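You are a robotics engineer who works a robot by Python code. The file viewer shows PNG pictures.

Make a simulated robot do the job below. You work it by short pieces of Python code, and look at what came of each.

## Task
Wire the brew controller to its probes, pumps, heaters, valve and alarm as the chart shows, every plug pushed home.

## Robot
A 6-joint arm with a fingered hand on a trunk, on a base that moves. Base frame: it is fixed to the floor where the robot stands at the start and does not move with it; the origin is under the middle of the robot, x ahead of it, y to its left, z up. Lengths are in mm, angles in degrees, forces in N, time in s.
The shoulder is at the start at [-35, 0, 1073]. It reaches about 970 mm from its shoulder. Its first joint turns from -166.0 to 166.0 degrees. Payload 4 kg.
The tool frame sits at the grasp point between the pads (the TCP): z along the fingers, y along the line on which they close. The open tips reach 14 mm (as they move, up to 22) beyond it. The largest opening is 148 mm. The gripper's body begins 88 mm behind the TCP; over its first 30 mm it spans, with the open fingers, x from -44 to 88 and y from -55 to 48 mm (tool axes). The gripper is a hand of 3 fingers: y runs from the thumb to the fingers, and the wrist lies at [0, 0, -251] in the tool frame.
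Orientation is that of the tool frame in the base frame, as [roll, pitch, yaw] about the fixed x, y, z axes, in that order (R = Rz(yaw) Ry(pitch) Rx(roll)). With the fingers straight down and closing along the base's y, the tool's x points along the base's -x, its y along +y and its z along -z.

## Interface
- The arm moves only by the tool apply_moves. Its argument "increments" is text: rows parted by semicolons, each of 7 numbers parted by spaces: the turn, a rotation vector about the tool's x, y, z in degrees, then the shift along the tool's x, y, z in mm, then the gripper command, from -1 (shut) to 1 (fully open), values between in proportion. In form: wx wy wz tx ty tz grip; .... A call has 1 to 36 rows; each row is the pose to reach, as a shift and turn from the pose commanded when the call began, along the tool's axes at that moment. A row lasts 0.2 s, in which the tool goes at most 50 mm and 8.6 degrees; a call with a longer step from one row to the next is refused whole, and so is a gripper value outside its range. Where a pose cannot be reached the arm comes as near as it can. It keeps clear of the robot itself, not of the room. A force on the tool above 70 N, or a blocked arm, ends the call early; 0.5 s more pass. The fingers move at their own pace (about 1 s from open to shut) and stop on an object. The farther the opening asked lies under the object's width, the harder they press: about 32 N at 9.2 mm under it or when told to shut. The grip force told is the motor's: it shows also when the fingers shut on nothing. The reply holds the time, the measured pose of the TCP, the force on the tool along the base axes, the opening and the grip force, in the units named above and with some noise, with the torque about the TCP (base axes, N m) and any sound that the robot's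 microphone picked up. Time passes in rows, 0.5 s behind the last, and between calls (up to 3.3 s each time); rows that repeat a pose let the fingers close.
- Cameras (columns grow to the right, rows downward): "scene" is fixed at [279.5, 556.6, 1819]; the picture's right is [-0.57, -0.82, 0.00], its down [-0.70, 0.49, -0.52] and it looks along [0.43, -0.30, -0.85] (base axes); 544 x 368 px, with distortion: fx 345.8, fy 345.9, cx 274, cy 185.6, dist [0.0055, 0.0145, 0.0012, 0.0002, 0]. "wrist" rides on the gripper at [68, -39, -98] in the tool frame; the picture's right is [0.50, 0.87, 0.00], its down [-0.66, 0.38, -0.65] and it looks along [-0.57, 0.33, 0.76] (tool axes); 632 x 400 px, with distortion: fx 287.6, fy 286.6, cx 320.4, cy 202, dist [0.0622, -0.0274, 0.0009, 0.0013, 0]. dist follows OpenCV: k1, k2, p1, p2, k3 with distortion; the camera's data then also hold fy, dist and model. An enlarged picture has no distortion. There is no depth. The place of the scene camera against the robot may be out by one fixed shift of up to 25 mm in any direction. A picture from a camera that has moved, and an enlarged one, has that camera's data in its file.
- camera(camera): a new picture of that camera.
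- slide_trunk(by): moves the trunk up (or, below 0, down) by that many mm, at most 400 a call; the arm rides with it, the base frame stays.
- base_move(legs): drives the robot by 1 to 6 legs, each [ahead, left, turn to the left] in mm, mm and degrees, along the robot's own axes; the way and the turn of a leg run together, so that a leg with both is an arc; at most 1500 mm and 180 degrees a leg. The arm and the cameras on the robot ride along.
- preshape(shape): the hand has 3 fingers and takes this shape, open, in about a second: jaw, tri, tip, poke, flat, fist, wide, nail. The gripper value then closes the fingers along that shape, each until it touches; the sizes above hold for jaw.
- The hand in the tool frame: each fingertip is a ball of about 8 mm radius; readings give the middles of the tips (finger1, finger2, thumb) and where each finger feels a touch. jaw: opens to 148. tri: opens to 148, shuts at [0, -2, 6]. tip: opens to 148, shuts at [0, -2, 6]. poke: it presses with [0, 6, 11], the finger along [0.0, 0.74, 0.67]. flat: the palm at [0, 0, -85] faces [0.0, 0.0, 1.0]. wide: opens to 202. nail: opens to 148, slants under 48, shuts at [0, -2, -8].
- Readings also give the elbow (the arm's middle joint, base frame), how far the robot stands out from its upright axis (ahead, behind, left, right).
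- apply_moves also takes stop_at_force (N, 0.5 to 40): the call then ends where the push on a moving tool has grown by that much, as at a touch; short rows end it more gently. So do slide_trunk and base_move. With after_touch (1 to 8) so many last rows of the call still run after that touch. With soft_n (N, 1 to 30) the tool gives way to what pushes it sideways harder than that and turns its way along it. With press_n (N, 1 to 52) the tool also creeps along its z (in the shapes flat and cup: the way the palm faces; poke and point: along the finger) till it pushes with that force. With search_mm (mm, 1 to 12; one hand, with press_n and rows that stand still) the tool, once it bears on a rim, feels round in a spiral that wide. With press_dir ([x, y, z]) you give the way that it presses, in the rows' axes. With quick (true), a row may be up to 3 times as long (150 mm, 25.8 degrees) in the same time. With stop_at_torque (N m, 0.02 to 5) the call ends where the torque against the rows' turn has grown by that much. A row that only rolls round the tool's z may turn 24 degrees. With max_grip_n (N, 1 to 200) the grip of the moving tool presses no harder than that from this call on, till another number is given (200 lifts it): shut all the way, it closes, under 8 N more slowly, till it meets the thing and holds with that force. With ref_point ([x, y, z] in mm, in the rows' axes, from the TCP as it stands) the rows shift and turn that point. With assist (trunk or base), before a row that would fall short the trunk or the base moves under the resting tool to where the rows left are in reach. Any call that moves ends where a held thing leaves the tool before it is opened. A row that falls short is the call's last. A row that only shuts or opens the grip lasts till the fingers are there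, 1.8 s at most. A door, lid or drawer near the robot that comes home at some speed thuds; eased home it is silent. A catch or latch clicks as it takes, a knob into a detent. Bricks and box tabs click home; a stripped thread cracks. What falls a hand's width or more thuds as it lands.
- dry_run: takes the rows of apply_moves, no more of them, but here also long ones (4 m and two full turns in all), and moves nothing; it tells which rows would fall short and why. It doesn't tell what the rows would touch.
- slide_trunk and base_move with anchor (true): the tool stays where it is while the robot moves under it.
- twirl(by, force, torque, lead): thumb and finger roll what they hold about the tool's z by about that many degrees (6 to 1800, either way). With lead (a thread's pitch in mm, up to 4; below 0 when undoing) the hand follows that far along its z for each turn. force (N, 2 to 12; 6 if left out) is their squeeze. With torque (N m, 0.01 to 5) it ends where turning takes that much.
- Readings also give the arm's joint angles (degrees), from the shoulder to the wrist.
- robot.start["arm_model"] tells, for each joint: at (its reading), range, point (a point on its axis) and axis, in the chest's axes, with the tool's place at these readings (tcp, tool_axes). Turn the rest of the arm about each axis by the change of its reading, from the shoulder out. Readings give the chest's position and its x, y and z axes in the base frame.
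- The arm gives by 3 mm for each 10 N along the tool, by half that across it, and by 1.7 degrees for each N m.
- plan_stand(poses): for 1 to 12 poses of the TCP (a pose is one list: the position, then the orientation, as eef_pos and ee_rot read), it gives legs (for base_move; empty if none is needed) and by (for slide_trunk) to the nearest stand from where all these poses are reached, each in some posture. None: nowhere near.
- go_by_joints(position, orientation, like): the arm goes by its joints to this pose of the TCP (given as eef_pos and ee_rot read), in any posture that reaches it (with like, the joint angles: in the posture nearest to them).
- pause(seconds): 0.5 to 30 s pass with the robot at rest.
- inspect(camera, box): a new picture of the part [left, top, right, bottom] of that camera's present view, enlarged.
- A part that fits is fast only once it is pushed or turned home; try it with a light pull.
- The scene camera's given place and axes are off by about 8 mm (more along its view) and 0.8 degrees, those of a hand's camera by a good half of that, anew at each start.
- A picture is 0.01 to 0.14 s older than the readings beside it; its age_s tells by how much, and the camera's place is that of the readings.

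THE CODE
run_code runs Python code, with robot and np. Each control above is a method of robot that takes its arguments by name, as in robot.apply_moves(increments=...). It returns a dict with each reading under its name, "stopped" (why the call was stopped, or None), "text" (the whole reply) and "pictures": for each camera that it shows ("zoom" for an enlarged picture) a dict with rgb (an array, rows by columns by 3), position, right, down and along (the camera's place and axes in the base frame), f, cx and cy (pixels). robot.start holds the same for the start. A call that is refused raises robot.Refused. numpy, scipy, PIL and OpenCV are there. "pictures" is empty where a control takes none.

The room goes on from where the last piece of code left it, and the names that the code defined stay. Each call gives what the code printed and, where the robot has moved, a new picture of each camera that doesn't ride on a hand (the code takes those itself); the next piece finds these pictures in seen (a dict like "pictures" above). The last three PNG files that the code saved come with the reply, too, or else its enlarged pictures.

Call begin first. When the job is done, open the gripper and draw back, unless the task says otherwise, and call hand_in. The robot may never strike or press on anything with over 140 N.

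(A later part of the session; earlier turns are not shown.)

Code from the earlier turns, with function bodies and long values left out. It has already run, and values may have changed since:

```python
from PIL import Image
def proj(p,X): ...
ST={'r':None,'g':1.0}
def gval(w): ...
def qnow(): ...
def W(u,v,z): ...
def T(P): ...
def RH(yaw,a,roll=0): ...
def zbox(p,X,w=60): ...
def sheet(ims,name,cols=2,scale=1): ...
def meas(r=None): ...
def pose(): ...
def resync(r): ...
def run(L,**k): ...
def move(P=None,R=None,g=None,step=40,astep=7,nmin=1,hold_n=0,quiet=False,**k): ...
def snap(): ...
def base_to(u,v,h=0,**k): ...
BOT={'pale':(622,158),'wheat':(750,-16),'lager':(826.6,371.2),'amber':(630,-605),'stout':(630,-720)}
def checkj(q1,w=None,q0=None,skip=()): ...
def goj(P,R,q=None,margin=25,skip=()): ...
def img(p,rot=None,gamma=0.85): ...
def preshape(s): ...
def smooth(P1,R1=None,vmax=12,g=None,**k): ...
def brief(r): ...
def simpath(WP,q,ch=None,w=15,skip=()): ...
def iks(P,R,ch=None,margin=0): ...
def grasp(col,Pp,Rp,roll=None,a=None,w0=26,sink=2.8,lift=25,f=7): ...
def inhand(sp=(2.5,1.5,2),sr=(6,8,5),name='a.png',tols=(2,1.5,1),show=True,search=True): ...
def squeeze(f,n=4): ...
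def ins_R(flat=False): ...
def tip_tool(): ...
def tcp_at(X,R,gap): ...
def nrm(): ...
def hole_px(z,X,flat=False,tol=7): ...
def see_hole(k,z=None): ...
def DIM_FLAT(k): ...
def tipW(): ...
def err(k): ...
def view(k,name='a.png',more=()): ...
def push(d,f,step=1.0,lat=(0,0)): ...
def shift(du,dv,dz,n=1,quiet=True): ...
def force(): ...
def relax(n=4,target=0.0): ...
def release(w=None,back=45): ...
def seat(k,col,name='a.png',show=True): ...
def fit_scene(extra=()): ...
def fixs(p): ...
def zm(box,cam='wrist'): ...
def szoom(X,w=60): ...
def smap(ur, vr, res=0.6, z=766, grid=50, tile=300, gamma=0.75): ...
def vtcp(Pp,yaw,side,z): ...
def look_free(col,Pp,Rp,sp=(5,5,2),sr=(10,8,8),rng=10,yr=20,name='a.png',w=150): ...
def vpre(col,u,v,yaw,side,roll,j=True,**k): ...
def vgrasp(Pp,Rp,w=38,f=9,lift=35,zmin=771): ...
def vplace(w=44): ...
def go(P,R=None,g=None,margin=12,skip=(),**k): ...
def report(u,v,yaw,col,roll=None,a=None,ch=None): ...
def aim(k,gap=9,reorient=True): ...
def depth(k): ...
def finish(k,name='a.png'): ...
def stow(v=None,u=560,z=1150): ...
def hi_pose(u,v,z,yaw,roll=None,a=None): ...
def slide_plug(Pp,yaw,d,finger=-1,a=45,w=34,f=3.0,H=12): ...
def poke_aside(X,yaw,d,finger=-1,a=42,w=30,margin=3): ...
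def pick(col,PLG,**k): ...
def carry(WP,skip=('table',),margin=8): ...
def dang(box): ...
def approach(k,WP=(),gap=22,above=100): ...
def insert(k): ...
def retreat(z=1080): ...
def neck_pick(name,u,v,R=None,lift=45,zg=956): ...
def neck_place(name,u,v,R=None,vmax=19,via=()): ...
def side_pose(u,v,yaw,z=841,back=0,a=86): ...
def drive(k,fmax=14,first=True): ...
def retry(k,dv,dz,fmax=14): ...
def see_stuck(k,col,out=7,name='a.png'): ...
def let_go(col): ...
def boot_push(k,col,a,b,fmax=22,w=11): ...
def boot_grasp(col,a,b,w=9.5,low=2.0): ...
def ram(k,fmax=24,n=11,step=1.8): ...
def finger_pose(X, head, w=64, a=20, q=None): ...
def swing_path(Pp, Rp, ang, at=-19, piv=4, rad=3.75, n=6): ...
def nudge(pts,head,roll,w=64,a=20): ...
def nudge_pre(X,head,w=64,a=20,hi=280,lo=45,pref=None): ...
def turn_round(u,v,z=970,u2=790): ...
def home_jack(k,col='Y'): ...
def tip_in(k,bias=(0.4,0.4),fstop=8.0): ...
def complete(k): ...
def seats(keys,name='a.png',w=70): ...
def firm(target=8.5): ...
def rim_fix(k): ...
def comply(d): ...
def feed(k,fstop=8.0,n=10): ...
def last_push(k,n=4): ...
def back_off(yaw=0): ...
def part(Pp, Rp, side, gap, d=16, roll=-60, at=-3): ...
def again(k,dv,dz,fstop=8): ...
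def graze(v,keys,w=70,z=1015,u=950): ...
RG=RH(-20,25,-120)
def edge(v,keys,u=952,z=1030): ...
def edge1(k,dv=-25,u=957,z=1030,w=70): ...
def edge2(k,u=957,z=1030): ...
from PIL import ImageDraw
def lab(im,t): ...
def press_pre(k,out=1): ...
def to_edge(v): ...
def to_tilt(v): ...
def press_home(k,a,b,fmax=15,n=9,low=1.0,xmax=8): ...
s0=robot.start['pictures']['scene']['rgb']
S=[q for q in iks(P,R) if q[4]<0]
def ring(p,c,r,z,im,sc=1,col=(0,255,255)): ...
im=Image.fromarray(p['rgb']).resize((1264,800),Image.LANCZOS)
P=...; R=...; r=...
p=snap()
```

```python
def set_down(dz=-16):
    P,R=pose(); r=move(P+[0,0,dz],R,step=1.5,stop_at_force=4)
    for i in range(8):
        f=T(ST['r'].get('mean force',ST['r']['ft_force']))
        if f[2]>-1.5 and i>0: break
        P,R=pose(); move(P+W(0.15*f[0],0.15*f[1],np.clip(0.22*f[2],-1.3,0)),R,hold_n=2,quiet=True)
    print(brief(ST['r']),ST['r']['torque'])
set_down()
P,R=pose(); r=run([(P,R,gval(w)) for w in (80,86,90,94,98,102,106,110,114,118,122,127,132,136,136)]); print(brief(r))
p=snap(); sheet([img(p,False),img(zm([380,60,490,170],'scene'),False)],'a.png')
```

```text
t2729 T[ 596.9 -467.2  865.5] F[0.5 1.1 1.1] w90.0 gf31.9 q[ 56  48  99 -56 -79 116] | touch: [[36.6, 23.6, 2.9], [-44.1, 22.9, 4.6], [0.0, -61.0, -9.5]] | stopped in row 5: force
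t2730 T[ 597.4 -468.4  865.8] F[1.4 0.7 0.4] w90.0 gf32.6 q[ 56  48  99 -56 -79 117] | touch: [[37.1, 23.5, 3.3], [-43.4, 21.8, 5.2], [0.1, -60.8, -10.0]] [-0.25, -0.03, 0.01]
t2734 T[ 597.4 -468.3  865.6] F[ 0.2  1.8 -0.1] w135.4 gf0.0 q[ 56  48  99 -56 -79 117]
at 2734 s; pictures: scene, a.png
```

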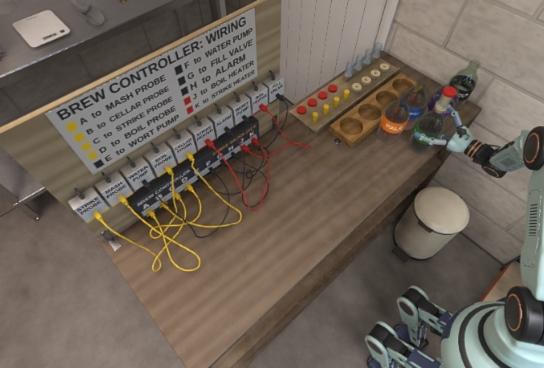

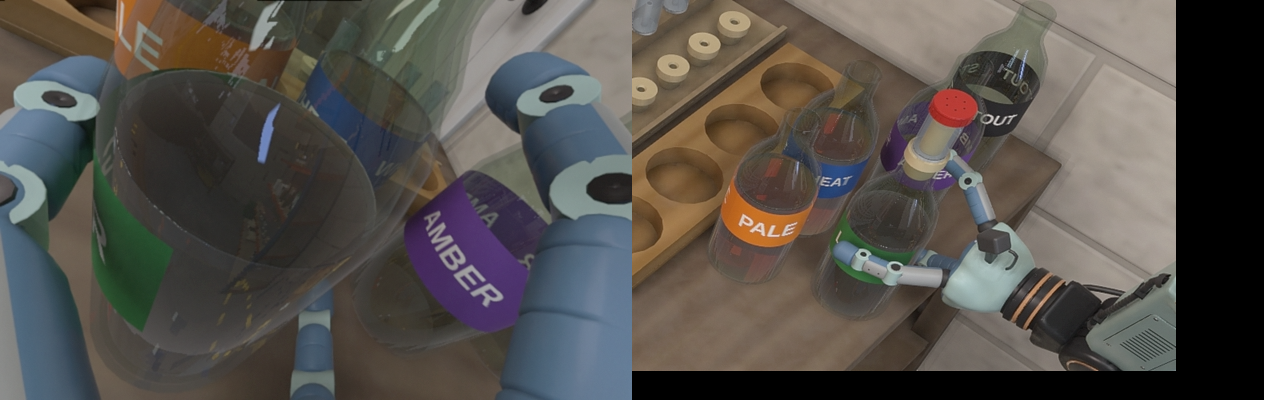

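```python
P,R=side_pose(592,-446,0,865,0); move(P,R,g=gval(138),step=2,hold_n=1,quiet=True)
P,R=side_pose(592,-446,0,843,0); r=move(P,R,g=gval(136),step=3,stop_at_force=3.5)
if not r['stopped']:
    P,R=pose(); r=run([(P,R,gval(w)) for w in (132,129,126,123,120,117,114,111,108,104,100,96,92,86,78,60,0,0)],max_grip_n=200); print(brief(r)); ZG=meas()[0][2]
    r=move(P+[0,0,12],R,step=2,hold_n=3); print(T(r['mean force']),r['torque'])
p=snap(); sheet([img(p,False),img(zm([380,60,490,170],'scene'),False)],'a.png')
```

```text
t2737 T[ 594.  -465.9  843.9] F[-0.6 -0.1 -1.3] w136.6 gf0.0 q[ 56  51  99 -56 -80 116]
t2744 T[ 594.2 -466.   843.5] F[1.  2.5 0.4] w86.0 gf31.5 q[ 56  51  99 -56 -80 116] | touch: [[34.6, 24.9, 4.9], [-36.6, 25.4, 4.6], [0.7, -62.1, -7.8]]
t2746 T[ 592.7 -463.9  853.2] F[ -0.1   0.2 -10.7] w85.6 gf31.7 q[ 56  49 100 -56 -80 116] | touch: [[32.7, 22.8, 4.7], [-38.5, 23.0, 4.2], [0.0, -63.3, -8.5]]
[ -0.13   0.17 -10.73] [-0.18, -0.14, 0.0]
at 2747 s; pictures: scene, a.png
```

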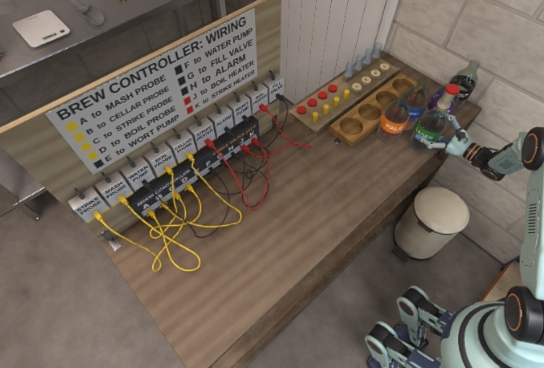

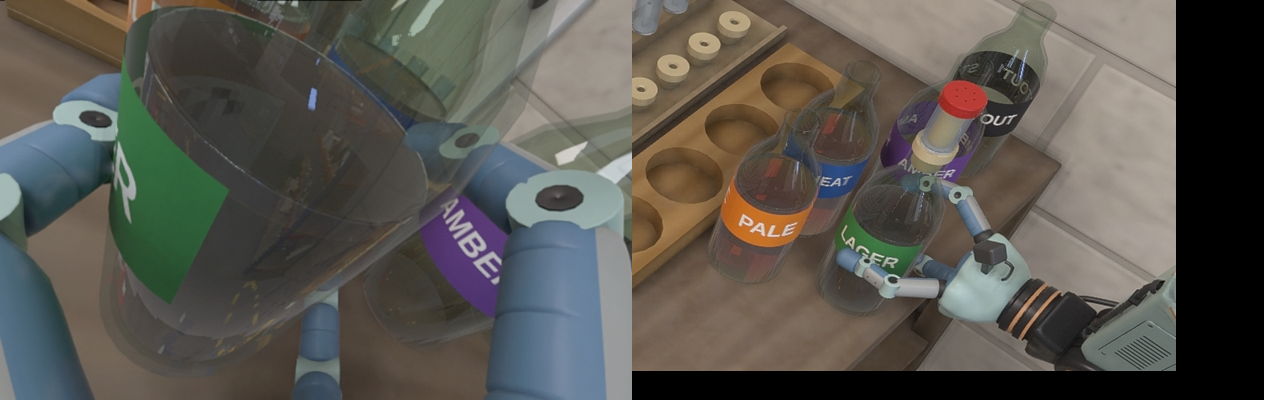

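```python
BOT.pop('lager')
WP=[side_pose(586,-446,0,878),side_pose(586,-300,0,878),side_pose(660,-150,0,878),side_pose(670,0,0,878)]
print(simpath(WP,qnow(),w=90))
for P,R in WP:
    r=smooth(P,R,vmax=14)
    if r['stopped']: raise Exception('stopped')
print(ST['r']['touch'])
```

```text
{'q': [[57, 46, 101, -57, -79, 117], [45, 37, 125, -45, -84, 103], [20, 33, 129, -20, -81, 96], [-3, 32, 131, 3, -81, 89]], 'worst': (53.2, 'pale'), 'm5': 79, 'dq': 5, 'err': 0.0}
t2748 T[ 587.5 -464.6  877.7] F[  0.8   0.1 -11.5] w85.3 gf32.0 q[ 57  46 101 -57 -80 117] | touch: [[32.8, 23.2, 4.5], [-38.5, 23.6, 3.7], [0.0, -63.4, -9.2]]
t2751 T[ 588.  -317.9  878.5] F[  0.    0.1 -10.2] w85.5 gf32.3 q[ 45  37 125 -45 -85 103] | touch: [[33.6, 22.9, 4.6], [-38.9, 23.4, 3.9], [-0.3, -63.4, -8.8]]
t2755 T[ 662.6 -167.7  879.4] F[ -0.5   1.1 -10.7] w85.4 gf32.0 q[ 21  33 129 -21 -80  97] | touch: [[33.2, 23.3, 4.5], [-38.6, 23.8, 3.4], [-0.3, -63.1, -8.3]]
t2759 T[671.3 -18.1 878.3] F[  1.   -0.2 -10.8] w85.3 gf32.1 q[ -3  31 132   3 -80  89] | touch: [[34.3, 22.8, 5.4], [-36.8, 22.4, 4.5], [-0.6, -62.2, -8.7]]
[[34.3, 22.8, 5.4], [-36.8, 22.4, 4.5], [-0.6, -62.2, -8.7]]
at 2759 s; pictures: scene
```

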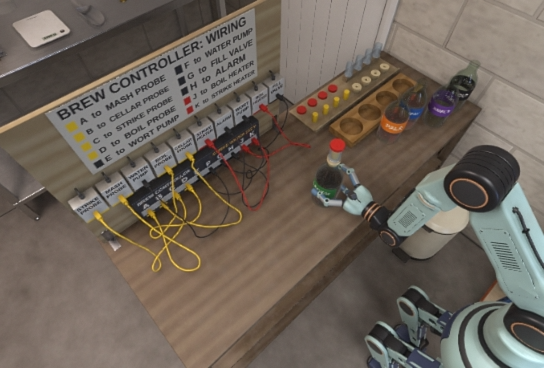

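```python
base_to(102,325,stop_at_force=8)
smooth(*side_pose(690,366,0,870),vmax=10)
p=snap(); sheet([img(p,False),img(zm([130,170,290,300],'scene'),False)],'a.png')
```

```text
base [ 94.6 325.1   0.2] None t2766 T[665.5 347.9 878.7] F[-0.1 -0.4 -9.9] w85.3 gf32.1 q[ -3  31 132   3 -80  89] | touch: [[33.7, 23.3, 5.0], [-36.6, 23.6, 4.3], [-0.2, -63.1, -8.6]]
t2768 T[692.3 346.2 869.6] F[  0.2   0.5 -10.6] w85.3 gf31.8 q[ -2  34 126   2 -78  89] | touch: [[34.4, 23.0, 4.6], [-36.9, 23.5, 3.6], [-0.2, -62.8, -8.9]]
at 2769 s; pictures: scene, a.png
```

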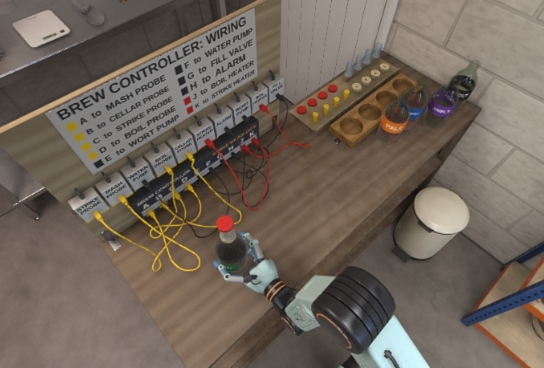

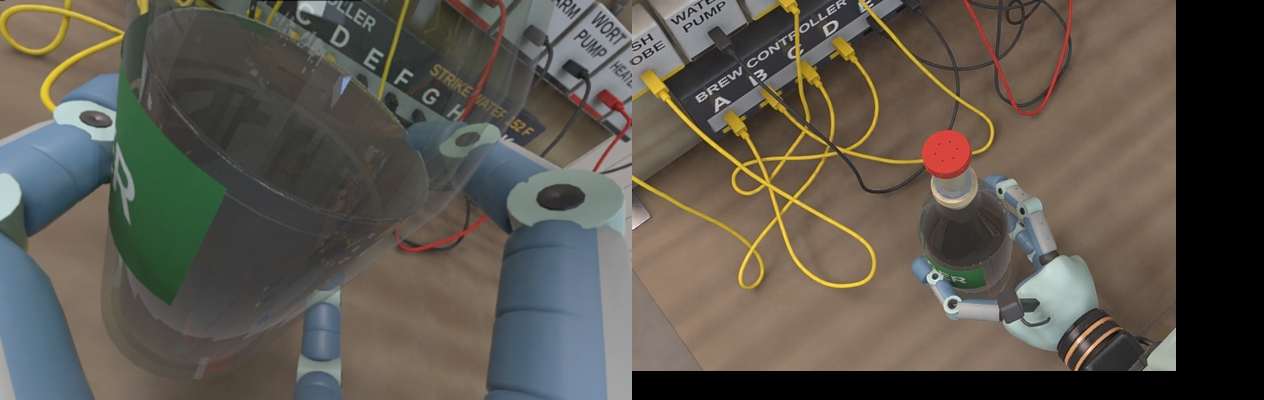

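```python
P,R=side_pose(705,368,0,853); smooth(P,R,vmax=5)
for z in np.arange(852,838,-1.0):
    r=move(side_pose(705,368,0,z)[0],R,hold_n=2,quiet=True); f=T(r['mean force']); print(z,f.round(1),end=' | ')
    if f[2]>-8.5: break
ZC=z; print(ZC)
move(side_pose(705,368,0,ZC+2.0)[0],R,hold_n=2)
r=move(side_pose(775,368,0,ZC+2.0)[0],R,step=4,stop_at_force=4)
p=snap(); sheet([img(p,False),img(zm([130,170,290,300],'scene'),False)],'a.png')
```

```text
t2771 T[708.3 349.5 851.9] F[ -0.8   0.1 -10.7] w85.3 gf31.3 q[ -3  37 123   3 -78  89] | touch: [[33.9, 22.5, 4.7], [-36.9, 22.9, 3.4], [0.0, -62.9, -8.7]]
852.0 [  0.1  -0.3 -10.4] | 851.0 [ -0.    0.  -10.4] | 850.0 [ -0.1   0.  -10.3] | 849.0 [  0.    0.1 -10.9] | 848.0 [  0.1  -0.2 -10.5] | 847.0 [  0.2  -0.  -10.2] | 846.0 [  0.3   0.  -10.8] | 845.0 [  0.    0.1 -10.7] | 844.0 [-0.2  0.4 -9.9] | 843.0 [-0.6  0.7 -8.2] | 843.0
t2779 T[708.  347.7 844.7] F[-0.2  0.2 -8.9] w85.2 gf31.5 q[ -2  39 122   3 -78  89] | touch: [[33.7, 22.5, 5.3], [-36.8, 24.4, 4.3], [-0.2, -63.5, -8.3]]
t2783 T[778.  348.9 843.9] F[  0.7  -0.4 -10. ] w85.1 gf32.2 q[ -2  42 109   2 -68  89] | touch: [[33.6, 22.0, 4.5], [-36.3, 23.8, 4.8], [0.8, -63.1, -8.4]]
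at 2783 s; pictures: scene, a.png
```

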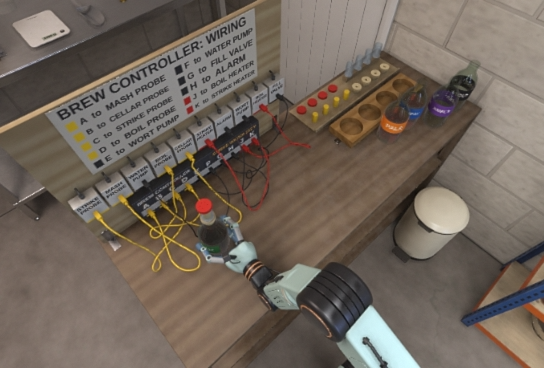

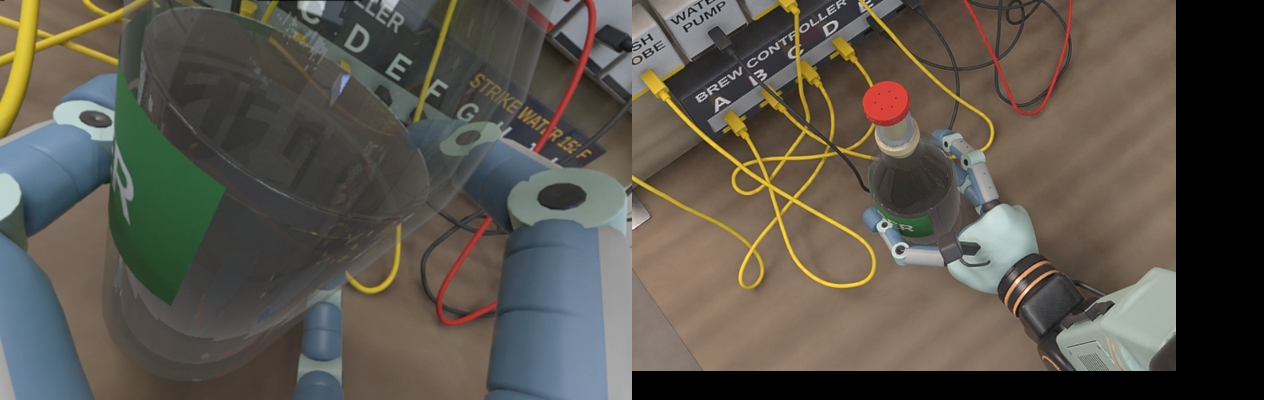

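```python
r=move(side_pose(815,368,0,ZC+2.0)[0],R,step=3,stop_at_force=3.5); r=move(pose()[0],R,hold_n=3)
p=snap(); z=zm([130,150,290,280],'scene'); sheet([img(p,False),img(z,False)],'a.png')
s=Image.fromarray(s0).crop((130,160,290,268)).resize((640,432),Image.LANCZOS); n_=Image.fromarray(robot.camera(camera='scene')['pictures']['scene']['rgb']).crop((130,160,290,268)).resize((640,432),Image.LANCZOS); sheet([s,n_],'b.png')
```

```text
t2786 T[816.5 347.2 843.3] F[-0.4  0.6 -8.9] w85.1 gf31.9 q[ -2  45 100   2 -63  89] | touch: [[34.9, 22.5, 5.0], [-36.0, 23.8, 4.3], [0.4, -62.2, -8.6]]
t2787 T[816.5 347.2 843.3] F[-0.9 -0.5 -8.9] w85.2 gf32.4 q[ -2  45 100   2 -63  89] | touch: [[34.7, 22.0, 4.9], [-35.6, 24.0, 3.7], [-0.5, -62.8, -8.7]]
at 2788 s; pictures: scene, a.png, b.png
```

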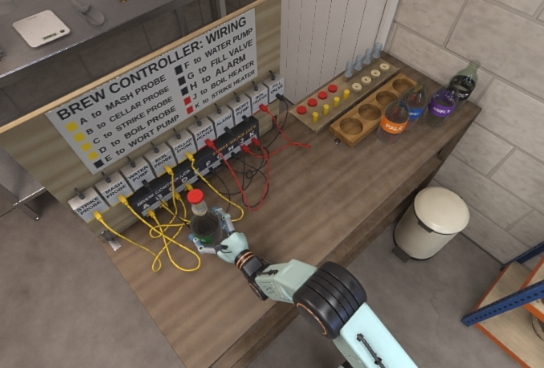

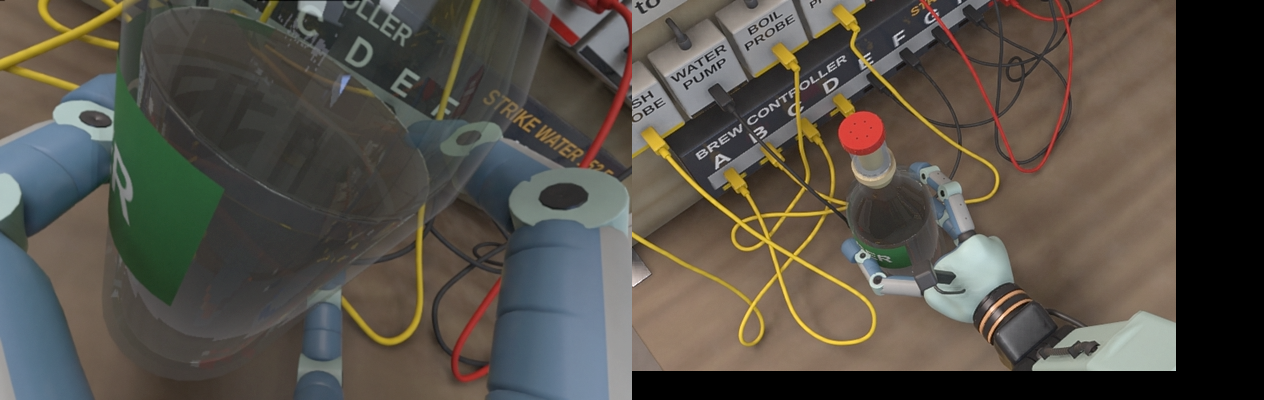

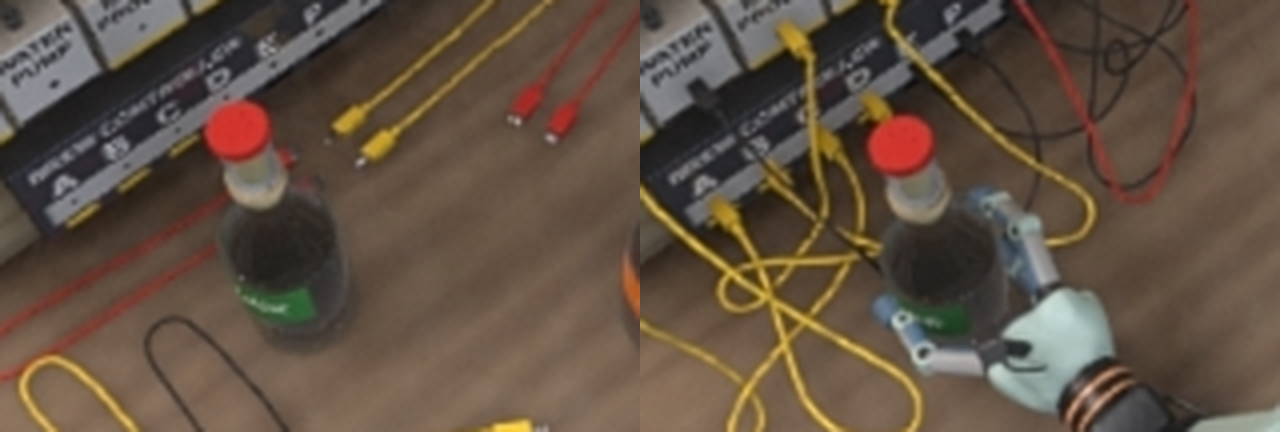

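```python
set_down(-8)
P,R=pose(); r=run([(P,R,gval(w)) for w in (76,82,86,90,94,98,102,106,110,114,118,122,127,132,137,137)]); print(brief(r))
r=move(P+W(-10,0,12),R,g=gval(142),step=3,stop_at_force=3); r=move(P+W(-140,0,20),R,step=8,stop_at_force=3); BOT['lager']=(815,368)
p=snap(); z=zm([130,150,290,280],'scene'); sheet([img(p,False),img(z,False)],'a.png')
```

```text
t2789 T[817.3 348.7 843.1] F[-0.4 -0.7 -8.7] w85.1 gf31.7 q[ -2  45 100   2 -62  89] | touch: [[33.8, 21.6, 5.6], [-36.2, 24.0, 3.8], [-0.4, -62.2, -9.5]] | stopped in row 4: force
t2790 T[817.2 348.4 843.2] F[-0.2  1.  -1.2] w84.7 gf32.4 q[ -2  45 100   2 -63  89] | touch: [[35.2, 22.3, 5.4], [-36.0, 24.1, 4.1], [0.2, -63.0, -9.8]] [-0.01, -0.03, -0.02]
t2795 T[816.7 348.6 843.7] F[-0.6  0.3 -1. ] w137.5 gf0.2 q[ -2  45 100   2 -62  89]
t2798 T[807.4 348.9 851.9] F[-0.1  0.5  0.6] w141.3 gf0.2 q[ -2  43 103   3 -64  88]
t2803 T[676.4 347.4 861.1] F[0.1 0.7 0. ] w141.3 gf0.0 q[ -3  35 129   4 -81  89]
at 2804 s; pictures: scene, a.png
```

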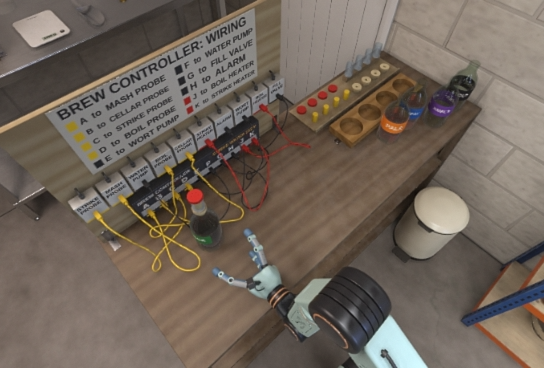

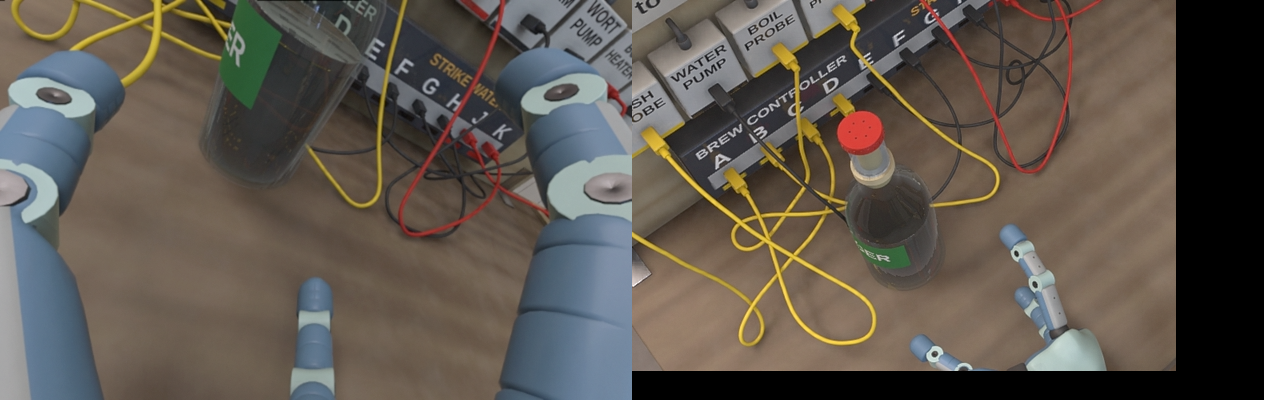

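```python
go(W(660,340,1080),R,g=gval(30),quiet=True)
r=resync(robot.slide_trunk(by=179)); print(brief(r),r['trunk travel left (down, up)'])
P=W(480,150,1180); Rr=RH(0,0,-120); goj(P,Rr,[q for q in iks(P,Rr) if q[4]>0][0])
base_to(226,200); base_to(228,-120)
RB=RH(0,0,-120)
for nm,(u,v) in dict(pale=(700,-398),wheat=(700,-503),ph=(621.5,156.7),wh=(745,-15)).items():
    print(nm,[[q.round().astype(int).tolist() for q in iks(W(u,v,z),RB) if q[4]>0] for z in (956,1060)])
```

```text
t2808 T[ 657.   341.5 1258.1] F[-0.8 -0.5 -0.1] w28.3 gf0.0 q[ -2   3 137   3 -50  88] [-317.0, 0.0]
goj [ 26.   5. 104.   2.  67.  34.] (195.4, 'lager') t2811 T[ 479.7  149.3 1180.1] F[-0.1  0.2  0.1] w28.6 gf0.0 q[ 26   5 105   2  67  34]
base [226.9 199.3  -0.1] None t2813 T[ 607.7   19.8 1180.1] F[0.1 0.1 0.2] w28.6 gf0.1 q[ 26   5 104   2  67  34]
base [ 227.8 -120.7   -0.3] None t2817 T[ 606.7 -302.9 1178.9] F[-0.4 -1.1 -0.2] w28.6 gf0.0 q[ 26   5 104   2  67  34]
pale [[[30, 39, 92, 3, 46, 28]], [[30, 30, 87, 2, 59, 28]]]
wheat [[[39, 47, 75, 3, 54, 19]], [[39, 40, 71, 3, 66, 19]]]
ph [[[-35, 31, 107, -4, 38, 98]], [[-36, 21, 103, -3, 52, 97]]]
wh [[[-12, 36, 97, -1, 44, 72]], [[-12, 27, 92, -1, 57, 72]]]
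at 2818 s; pictures: scene
```

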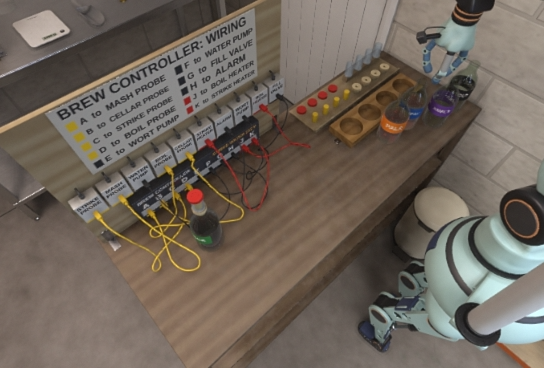

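```python
preshape('tri'); go(W(700,-398,1070),RB,g=gval(70),quiet=True,hold_n=1)
p=snap(); im=Image.fromarray(p['rgb']).resize((1264,800),Image.LANCZOS)
for c in ((700,-398),(700,-503)):
    ring(p,c,43,760,im,2); ring(p,c,17,968,im,2,(255,255,0))
im.save('a.png')
```

```text
at 2821 s; pictures: scene, a.png
```

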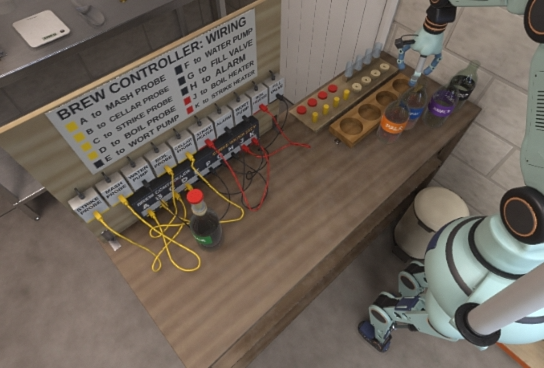

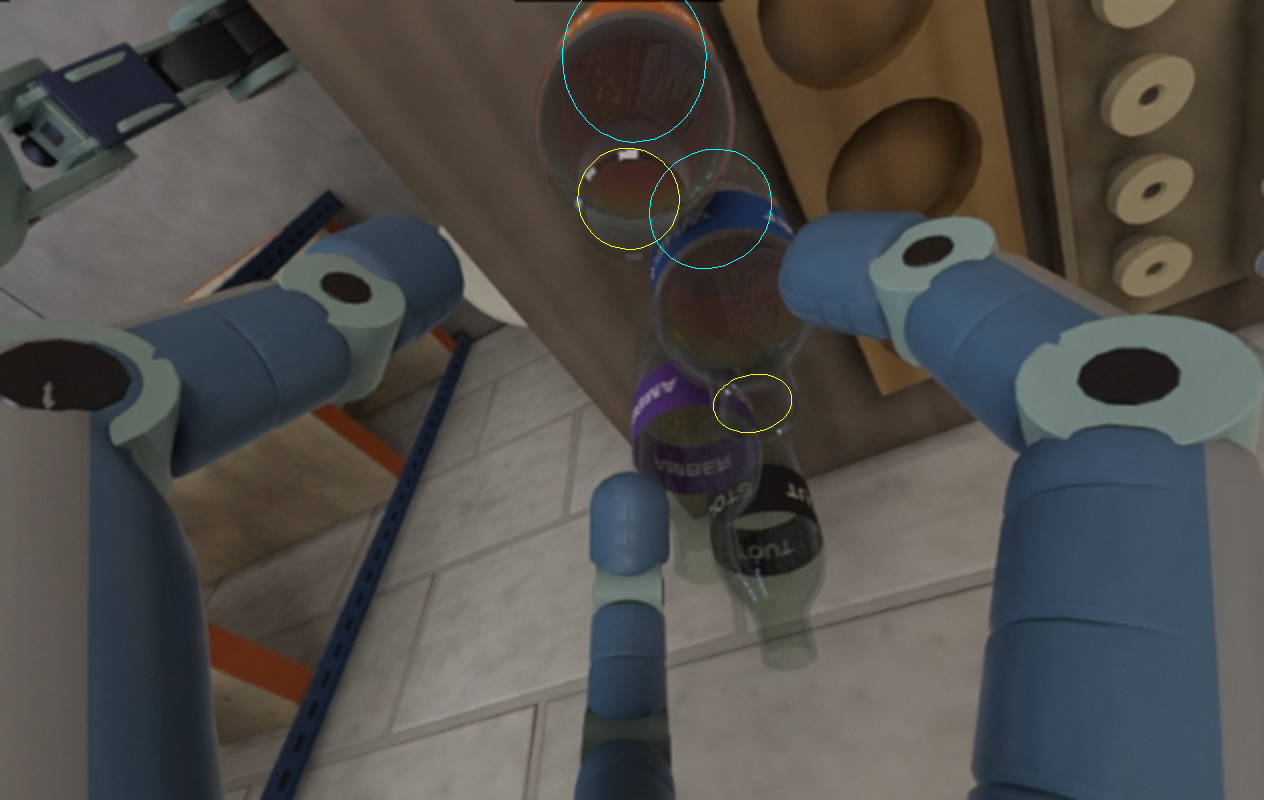

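```python
c=neck_pick('pale',700,-398); BOT.pop('pale')
neck_place('pale',621.5,156.7,via=[(665,-250)])
```

```text
t2824 T[ 701.6 -398.6  955.9] F[ 0.6 -0.5 -0.1] w69.0 gf0.0 q[30 39 92  3 46 28]
t2827 T[ 701.  -398.   955.9] F[ 0.1 -0.7 -0.2] w38.1 gf31.9 q[30 39 92  3 46 28] | touch: [[16.8, 8.8, 3.8], [-17.4, 9.1, 4.0], [-0.3, -18.5, 3.7]]
neck at [ 700.59 -398.89]
t2829 T[ 699.5 -399.3  959.7] F[  0.2  -0.1 -10.2] w37.8 gf31.7 q[30 38 92  3 46 27] | touch: [[14.9, 8.6, 4.7], [-17.0, 8.7, 3.9], [-0.6, -17.8, 4.1]]
t2831 T[ 701.6 -398.2 1004.3] F[  0.3  -0.7 -10. ] w37.7 gf31.9 q[30 34 90  2 52 28] | touch: [[16.1, 9.5, 3.6], [-16.7, 9.4, 3.9], [0.0, -18.0, 4.7]]
t2834 T[ 665.6 -249.  1004.3] F[  0.3   1.4 -10.3] w37.7 gf32.2 q[ 16  23 111   2  43  42] | touch: [[16.1, 9.4, 3.8], [-16.6, 9.7, 4.6], [-0.1, -17.7, 3.7]]
t2840 T[ 623.3  157.6 1007.1] F[  0.1  -1.2 -10.7] w37.6 gf32.3 q[-35  26 106  -3  45  97] | touch: [[16.4, 10.3, 4.2], [-15.7, 9.8, 4.8], [0.1, -18.4, 4.1]]
t2842 T[619.6 159.2 966.8] F[ 0.2 -1.  -9.9] w37.6 gf31.6 q[-36  30 107  -4  40  98] | touch: [[15.9, 9.9, 3.7], [-16.0, 9.8, 3.9], [-0.3, -17.4, 4.2]]
t2844 T[621.3 157.8 955.5] F[ 0.9  0.4 -9.3] w37.7 gf31.9 q[-35  31 107  -4  39  98] | touch: [[16.1, 9.9, 3.3], [-16.6, 10.2, 3.7], [0.3, -17.7, 4.3]] | stopped in row 8: force
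t2847 T[620.9 158.  955.4] F[ 0.8  0.3 -0.5] w38.1 gf32.0 q[-35  31 107  -4  38  97] | touch: [[15.3, 10.5, 3.3], [-15.4, 9.7, 3.8], [-0.2, -18.0, 4.2]]
at 2852 s; pictures: scene
```

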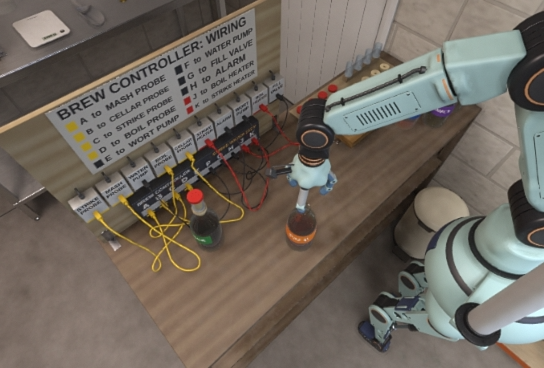

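```python
go(W(640,100,1085),RB,quiet=True); go(W(700,-450,1085),RB,quiet=True)
c=neck_pick('wheat',700,-503); BOT.pop('wheat')
neck_place('wheat',745,-15,via=[(680,-230)])
go(W(620,-380,1150),RB,quiet=True)
n_=robot.camera(camera='scene')['pictures']['scene']['rgb']
box=(150,20,500,280); sheet([Image.fromarray(x).crop(box).resize((700,520),Image.LANCZOS) for x in (s0,n_)],'a.png')
```

```text
t2860 T[ 698.5 -503.1  957.1] F[ 0.1 -0.5  0. ] w69.8 gf0.0 q[39 47 76  3 54 19]
t2863 T[ 698.7 -502.7  955.5] F[ 0.7 -0.8 -0.2] w40.2 gf32.2 q[39 47 76  3 54 19] | touch: [[16.4, 9.9, 3.7], [-15.9, 8.0, 3.8], [0.5, -18.2, 2.4]]
neck at [ 700.17 -502.81]
t2865 T[ 699.9 -503.7  965.1] F[-0.3  0.  -9.5] w40.0 gf32.2 q[39 46 76  3 55 19] | touch: [[17.3, 10.3, 4.8], [-15.6, 8.2, 3.8], [-0.6, -18.1, 2.8]]
t2867 T[ 700.5 -503.5 1001.1] F[  0.7   0.5 -10.5] w40.0 gf32.0 q[39 43 75  3 59 19] | touch: [[16.9, 10.1, 4.2], [-16.1, 7.9, 3.3], [0.1, -18.1, 2.9]]
t2872 T[ 681.7 -229.3 1000.1] F[-0.1 -0.7 -9.7] w39.7 gf32.1 q[ 13  24 109   1  42  45] | touch: [[16.9, 9.9, 4.9], [-15.8, 9.1, 4.0], [0.2, -17.7, 3.6]]
t2875 T[746.8 -15.8 999.2] F[-0.5  0.3 -8.8] w39.3 gf32.1 q[-12  32  96  -1  49  72] | touch: [[16.3, 10.3, 3.9], [-14.4, 8.9, 4.3], [-0.1, -16.8, 3.2]]
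t2877 T[745.8 -15.4 966.3] F[ -0.6   0.4 -10. ] w39.2 gf32.1 q[-12  35  97  -1  44  72] | touch: [[16.6, 10.4, 4.1], [-14.8, 8.9, 3.6], [0.1, -18.0, 3.8]]
t2879 T[746.1 -15.7 956.3] F[ 0.2 -0.1 -7.5] w39.3 gf32.2 q[-12  36  97  -1  43  72] | touch: [[15.9, 11.0, 4.1], [-16.8, 8.7, 4.1], [0.3, -17.1, 3.8]] | stopped in row 7: force
t2881 T[746.1 -16.1 955.8] F[1.3 0.8 0.2] w39.4 gf31.8 q[-12  36  97  -1  43  72] | touch: [[17.1, 10.5, 3.7], [-15.1, 9.4, 3.9], [-0.3, -17.0, 3.2]]
at 2889 s; pictures: scene, a.png
```

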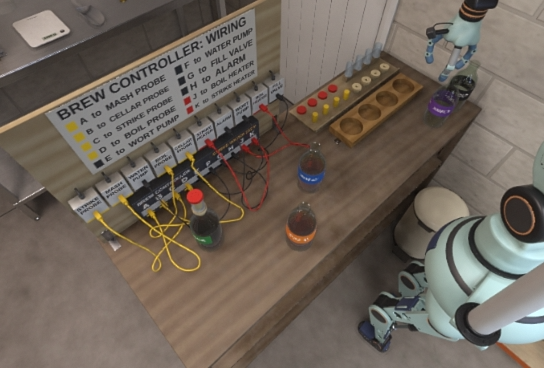

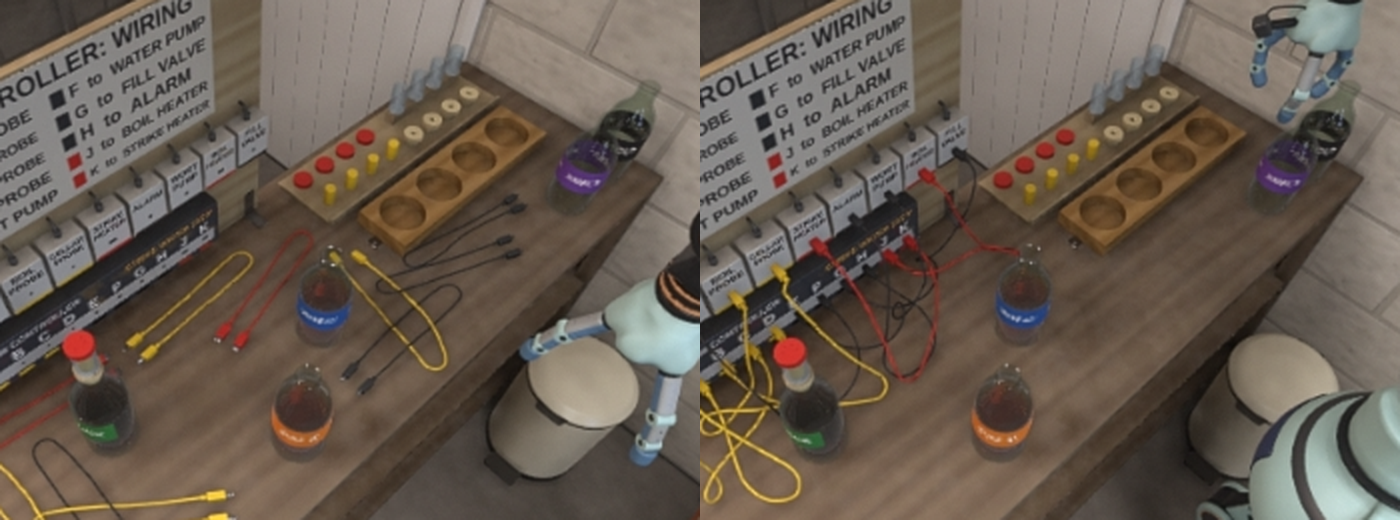

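```python
preshape('jaw'); go(W(640,-200,1170),RB,g=gval(12),quiet=True); base_to(228,40)
P=W(870,-60,1110); goj(P,RG,[q for q in iks(P,RG) if q[4]>0][0])
FIN={}
def small(im): return im.resize((474,297),Image.LANCZOS)
for k in ['FILL','BOILH','K','WORT','J','H','ALARM']: FIN[k]=small(lab(edge2(k),k))
go(W(900,60,1110),RG,quiet=True); base_to(228,250)
for k in ['G','STRIKEH','F','E','CELLAR','D']: FIN[k]=small(lab(edge2(k),k))
go(W(900,270,1110),RG,quiet=True); base_to(228,450)
for k in ['BOILP','C','B','WATER','A','MASH','STRIKEP']: FIN[k]=small(lab(edge2(k),k))
def grid(L,n=3):
    w,h=L[0].size; im=Image.new('RGB',(w*n,h*((len(L)+n-1)//n)))
    for i,x in enumerate(L): im.paste(x,((i%n)*w,(i//n)*h))
    return im
L=list(FIN.values()); grid(L[:9]).save('a.png'); grid(L[9:]).save('b.png')
```

```text
base [227.9  40.1  -0.2] None t2894 T[ 641.6  -41.6 1170.4] F[ 0.3 -0.2  0.4] w11.5 gf0.1 q[ 11   5 105   1  66  48]
goj [ 6. 28. 86. -8. 38. 79.] (109.2, 'board') t2896 T[ 868.5  -58.9 1108.9] F[0.8 0.3 0.4] w11.5 gf0.1 q[ 6 28 86 -8 38 79]
base [228.4 252.4   0.2] None t2910 T[ 900.4  276.1 1112.7] F[0.3 0.1 0.3] w11.5 gf0.1 q[ -6  32  78 -16  44  95]
base [227.5 449.2  -0.4] None t2923 T[ 898.8  462.7 1108.4] F[-0.2 -0.7  0.1] w11.5 gf0.0 q[ -5  32  78 -16  44  95]
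at 2934 s; pictures: scene, a.png, b.png
```

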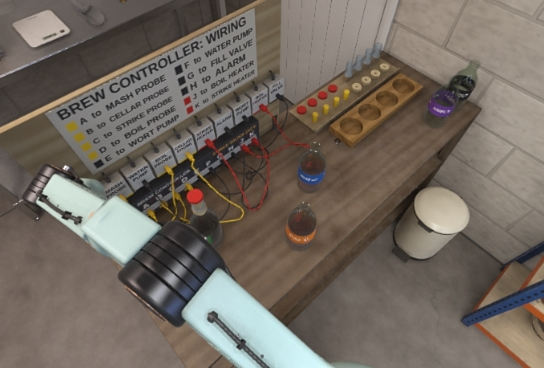

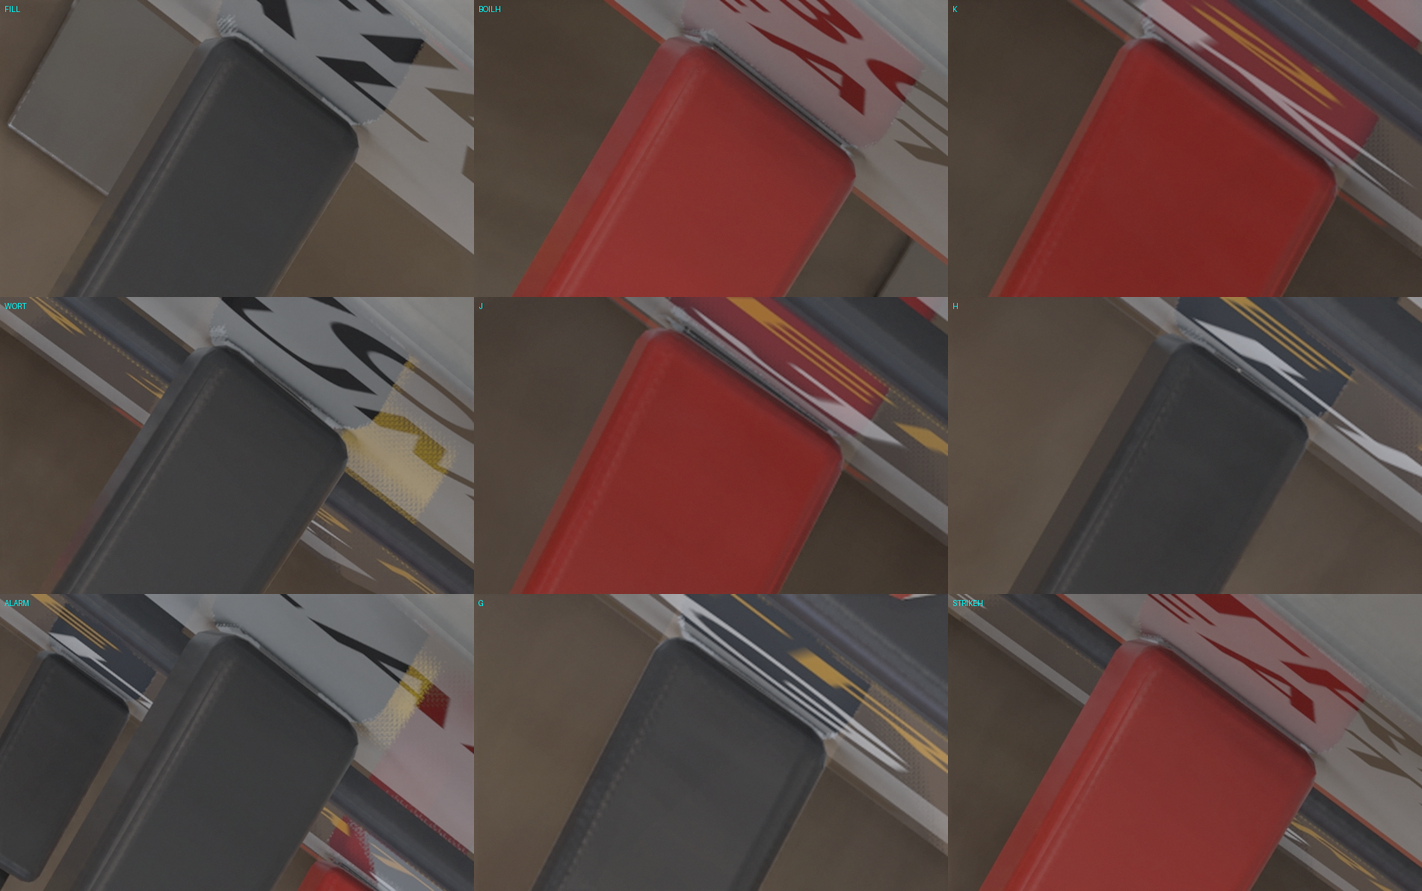

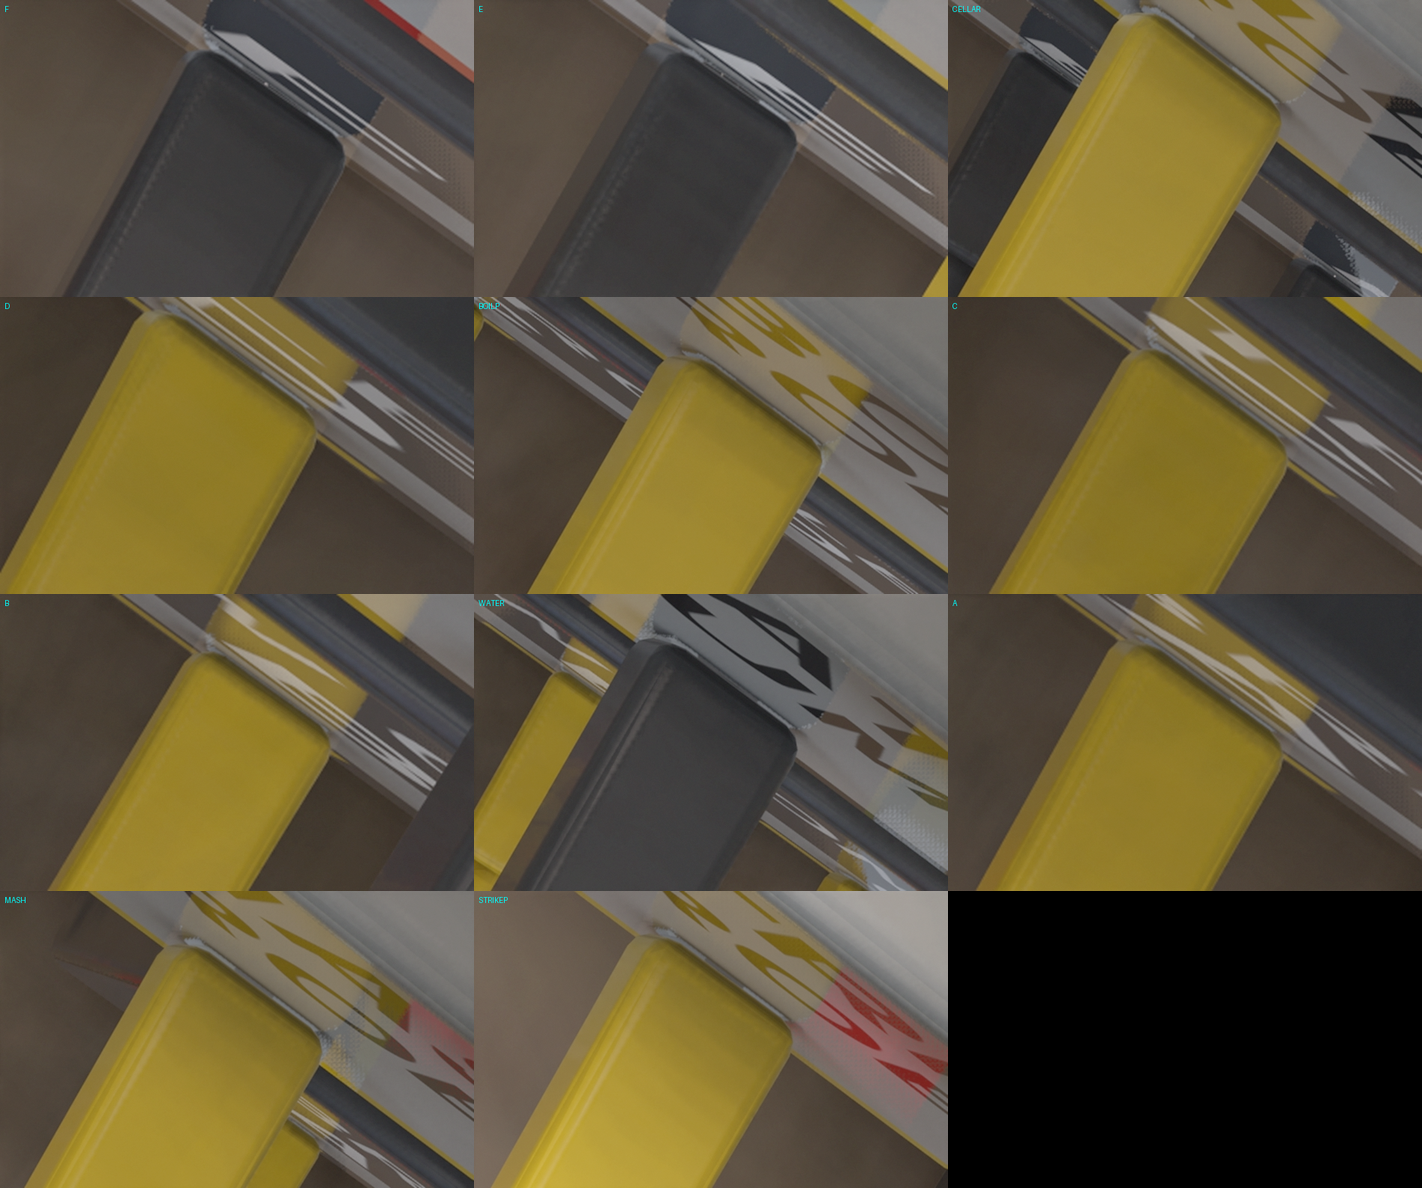

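```python
go(W(930,480,1070),RG,quiet=True); go(W(925,330,1070),RG,quiet=True,hold_n=1)
p=snap(); sheet([img(p,False),img(zm(zbox(p,W(850,368,765),150)),False)],'a.png')
go(W(880,330,1160),RG,quiet=True); go(W(650,250,1200),RH(-20,10,-120),quiet=True)
base_to(120,300); P=W(430,-40,1150); goj(P,RB,[q for q in iks(P,RB) if q[4]>0][0]); move(g=1.0,hold_n=3)
sheet([img(zm([40,0,300,176],'scene'),False),img(zm([75,150,265,278],'scene'),False),img(zm([170,85,340,230],'scene'),False),img(zm([260,130,370,260],'scene'),False)],'b.png')
```

```text
base [125. 299.   0.] None t2941 T[ 543.8  100.5 1202.9] F[-0.2 -0.2 -0.7] w11.5 gf0.1 q[ 27   5 101   4  60  52]
goj [ 49.  12. 101.   3.  64.  10.] (226.9, 'pale') t2943 T[ 430.   -40.2 1149.8] F[ 0.3 -1.   0.1] w11.5 gf0.1 q[ 49  13 100   4  64  10]
t2945 T[ 429.9  -40.3 1149.8] F[-0.1  0.  -0.1] w147.7 gf0.0 q[ 49  13 101   4  64  10]
at 2945 s; pictures: scene, a.png, b.png
```

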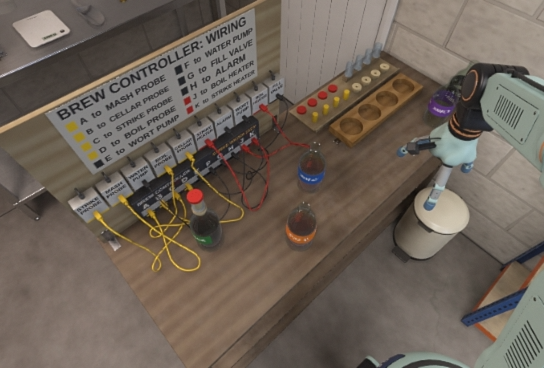

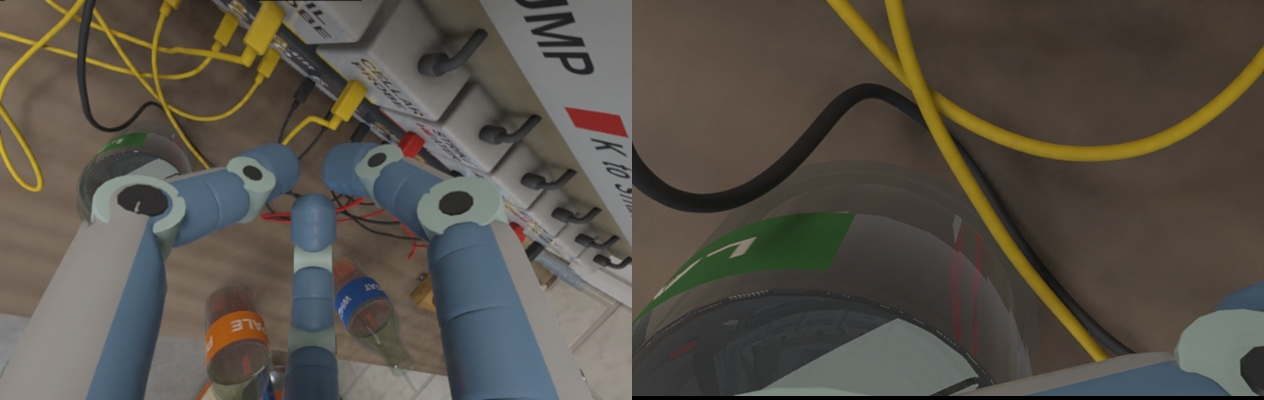

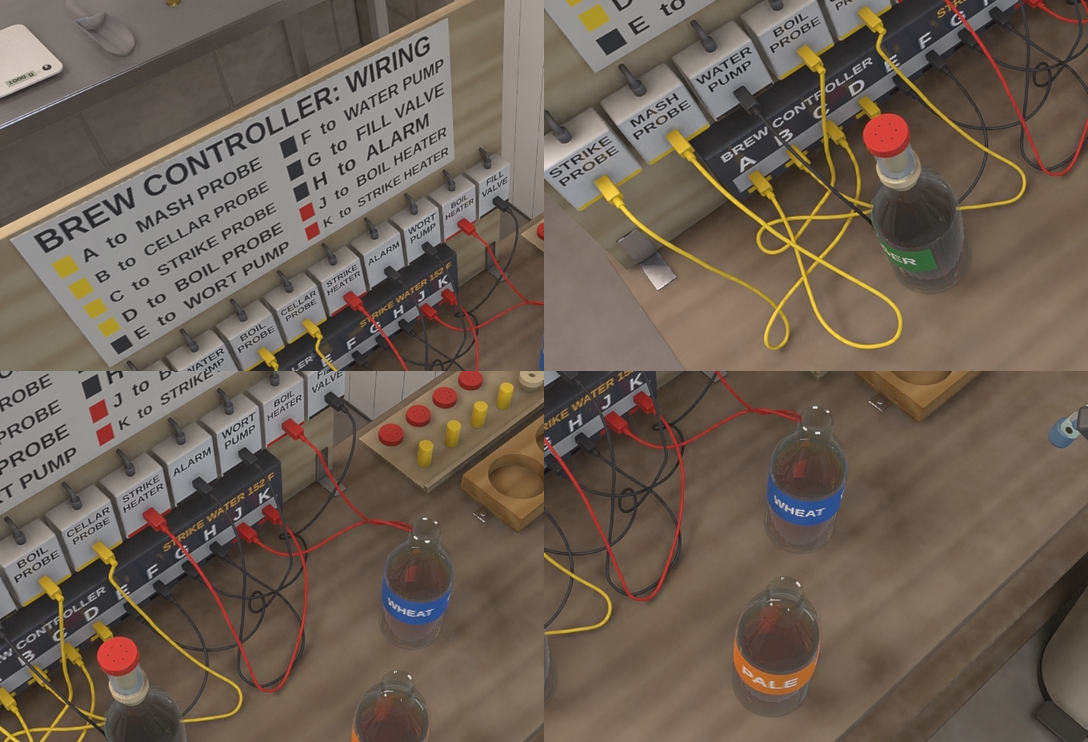

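Request:
hand_in()

```text
Handed in.
```

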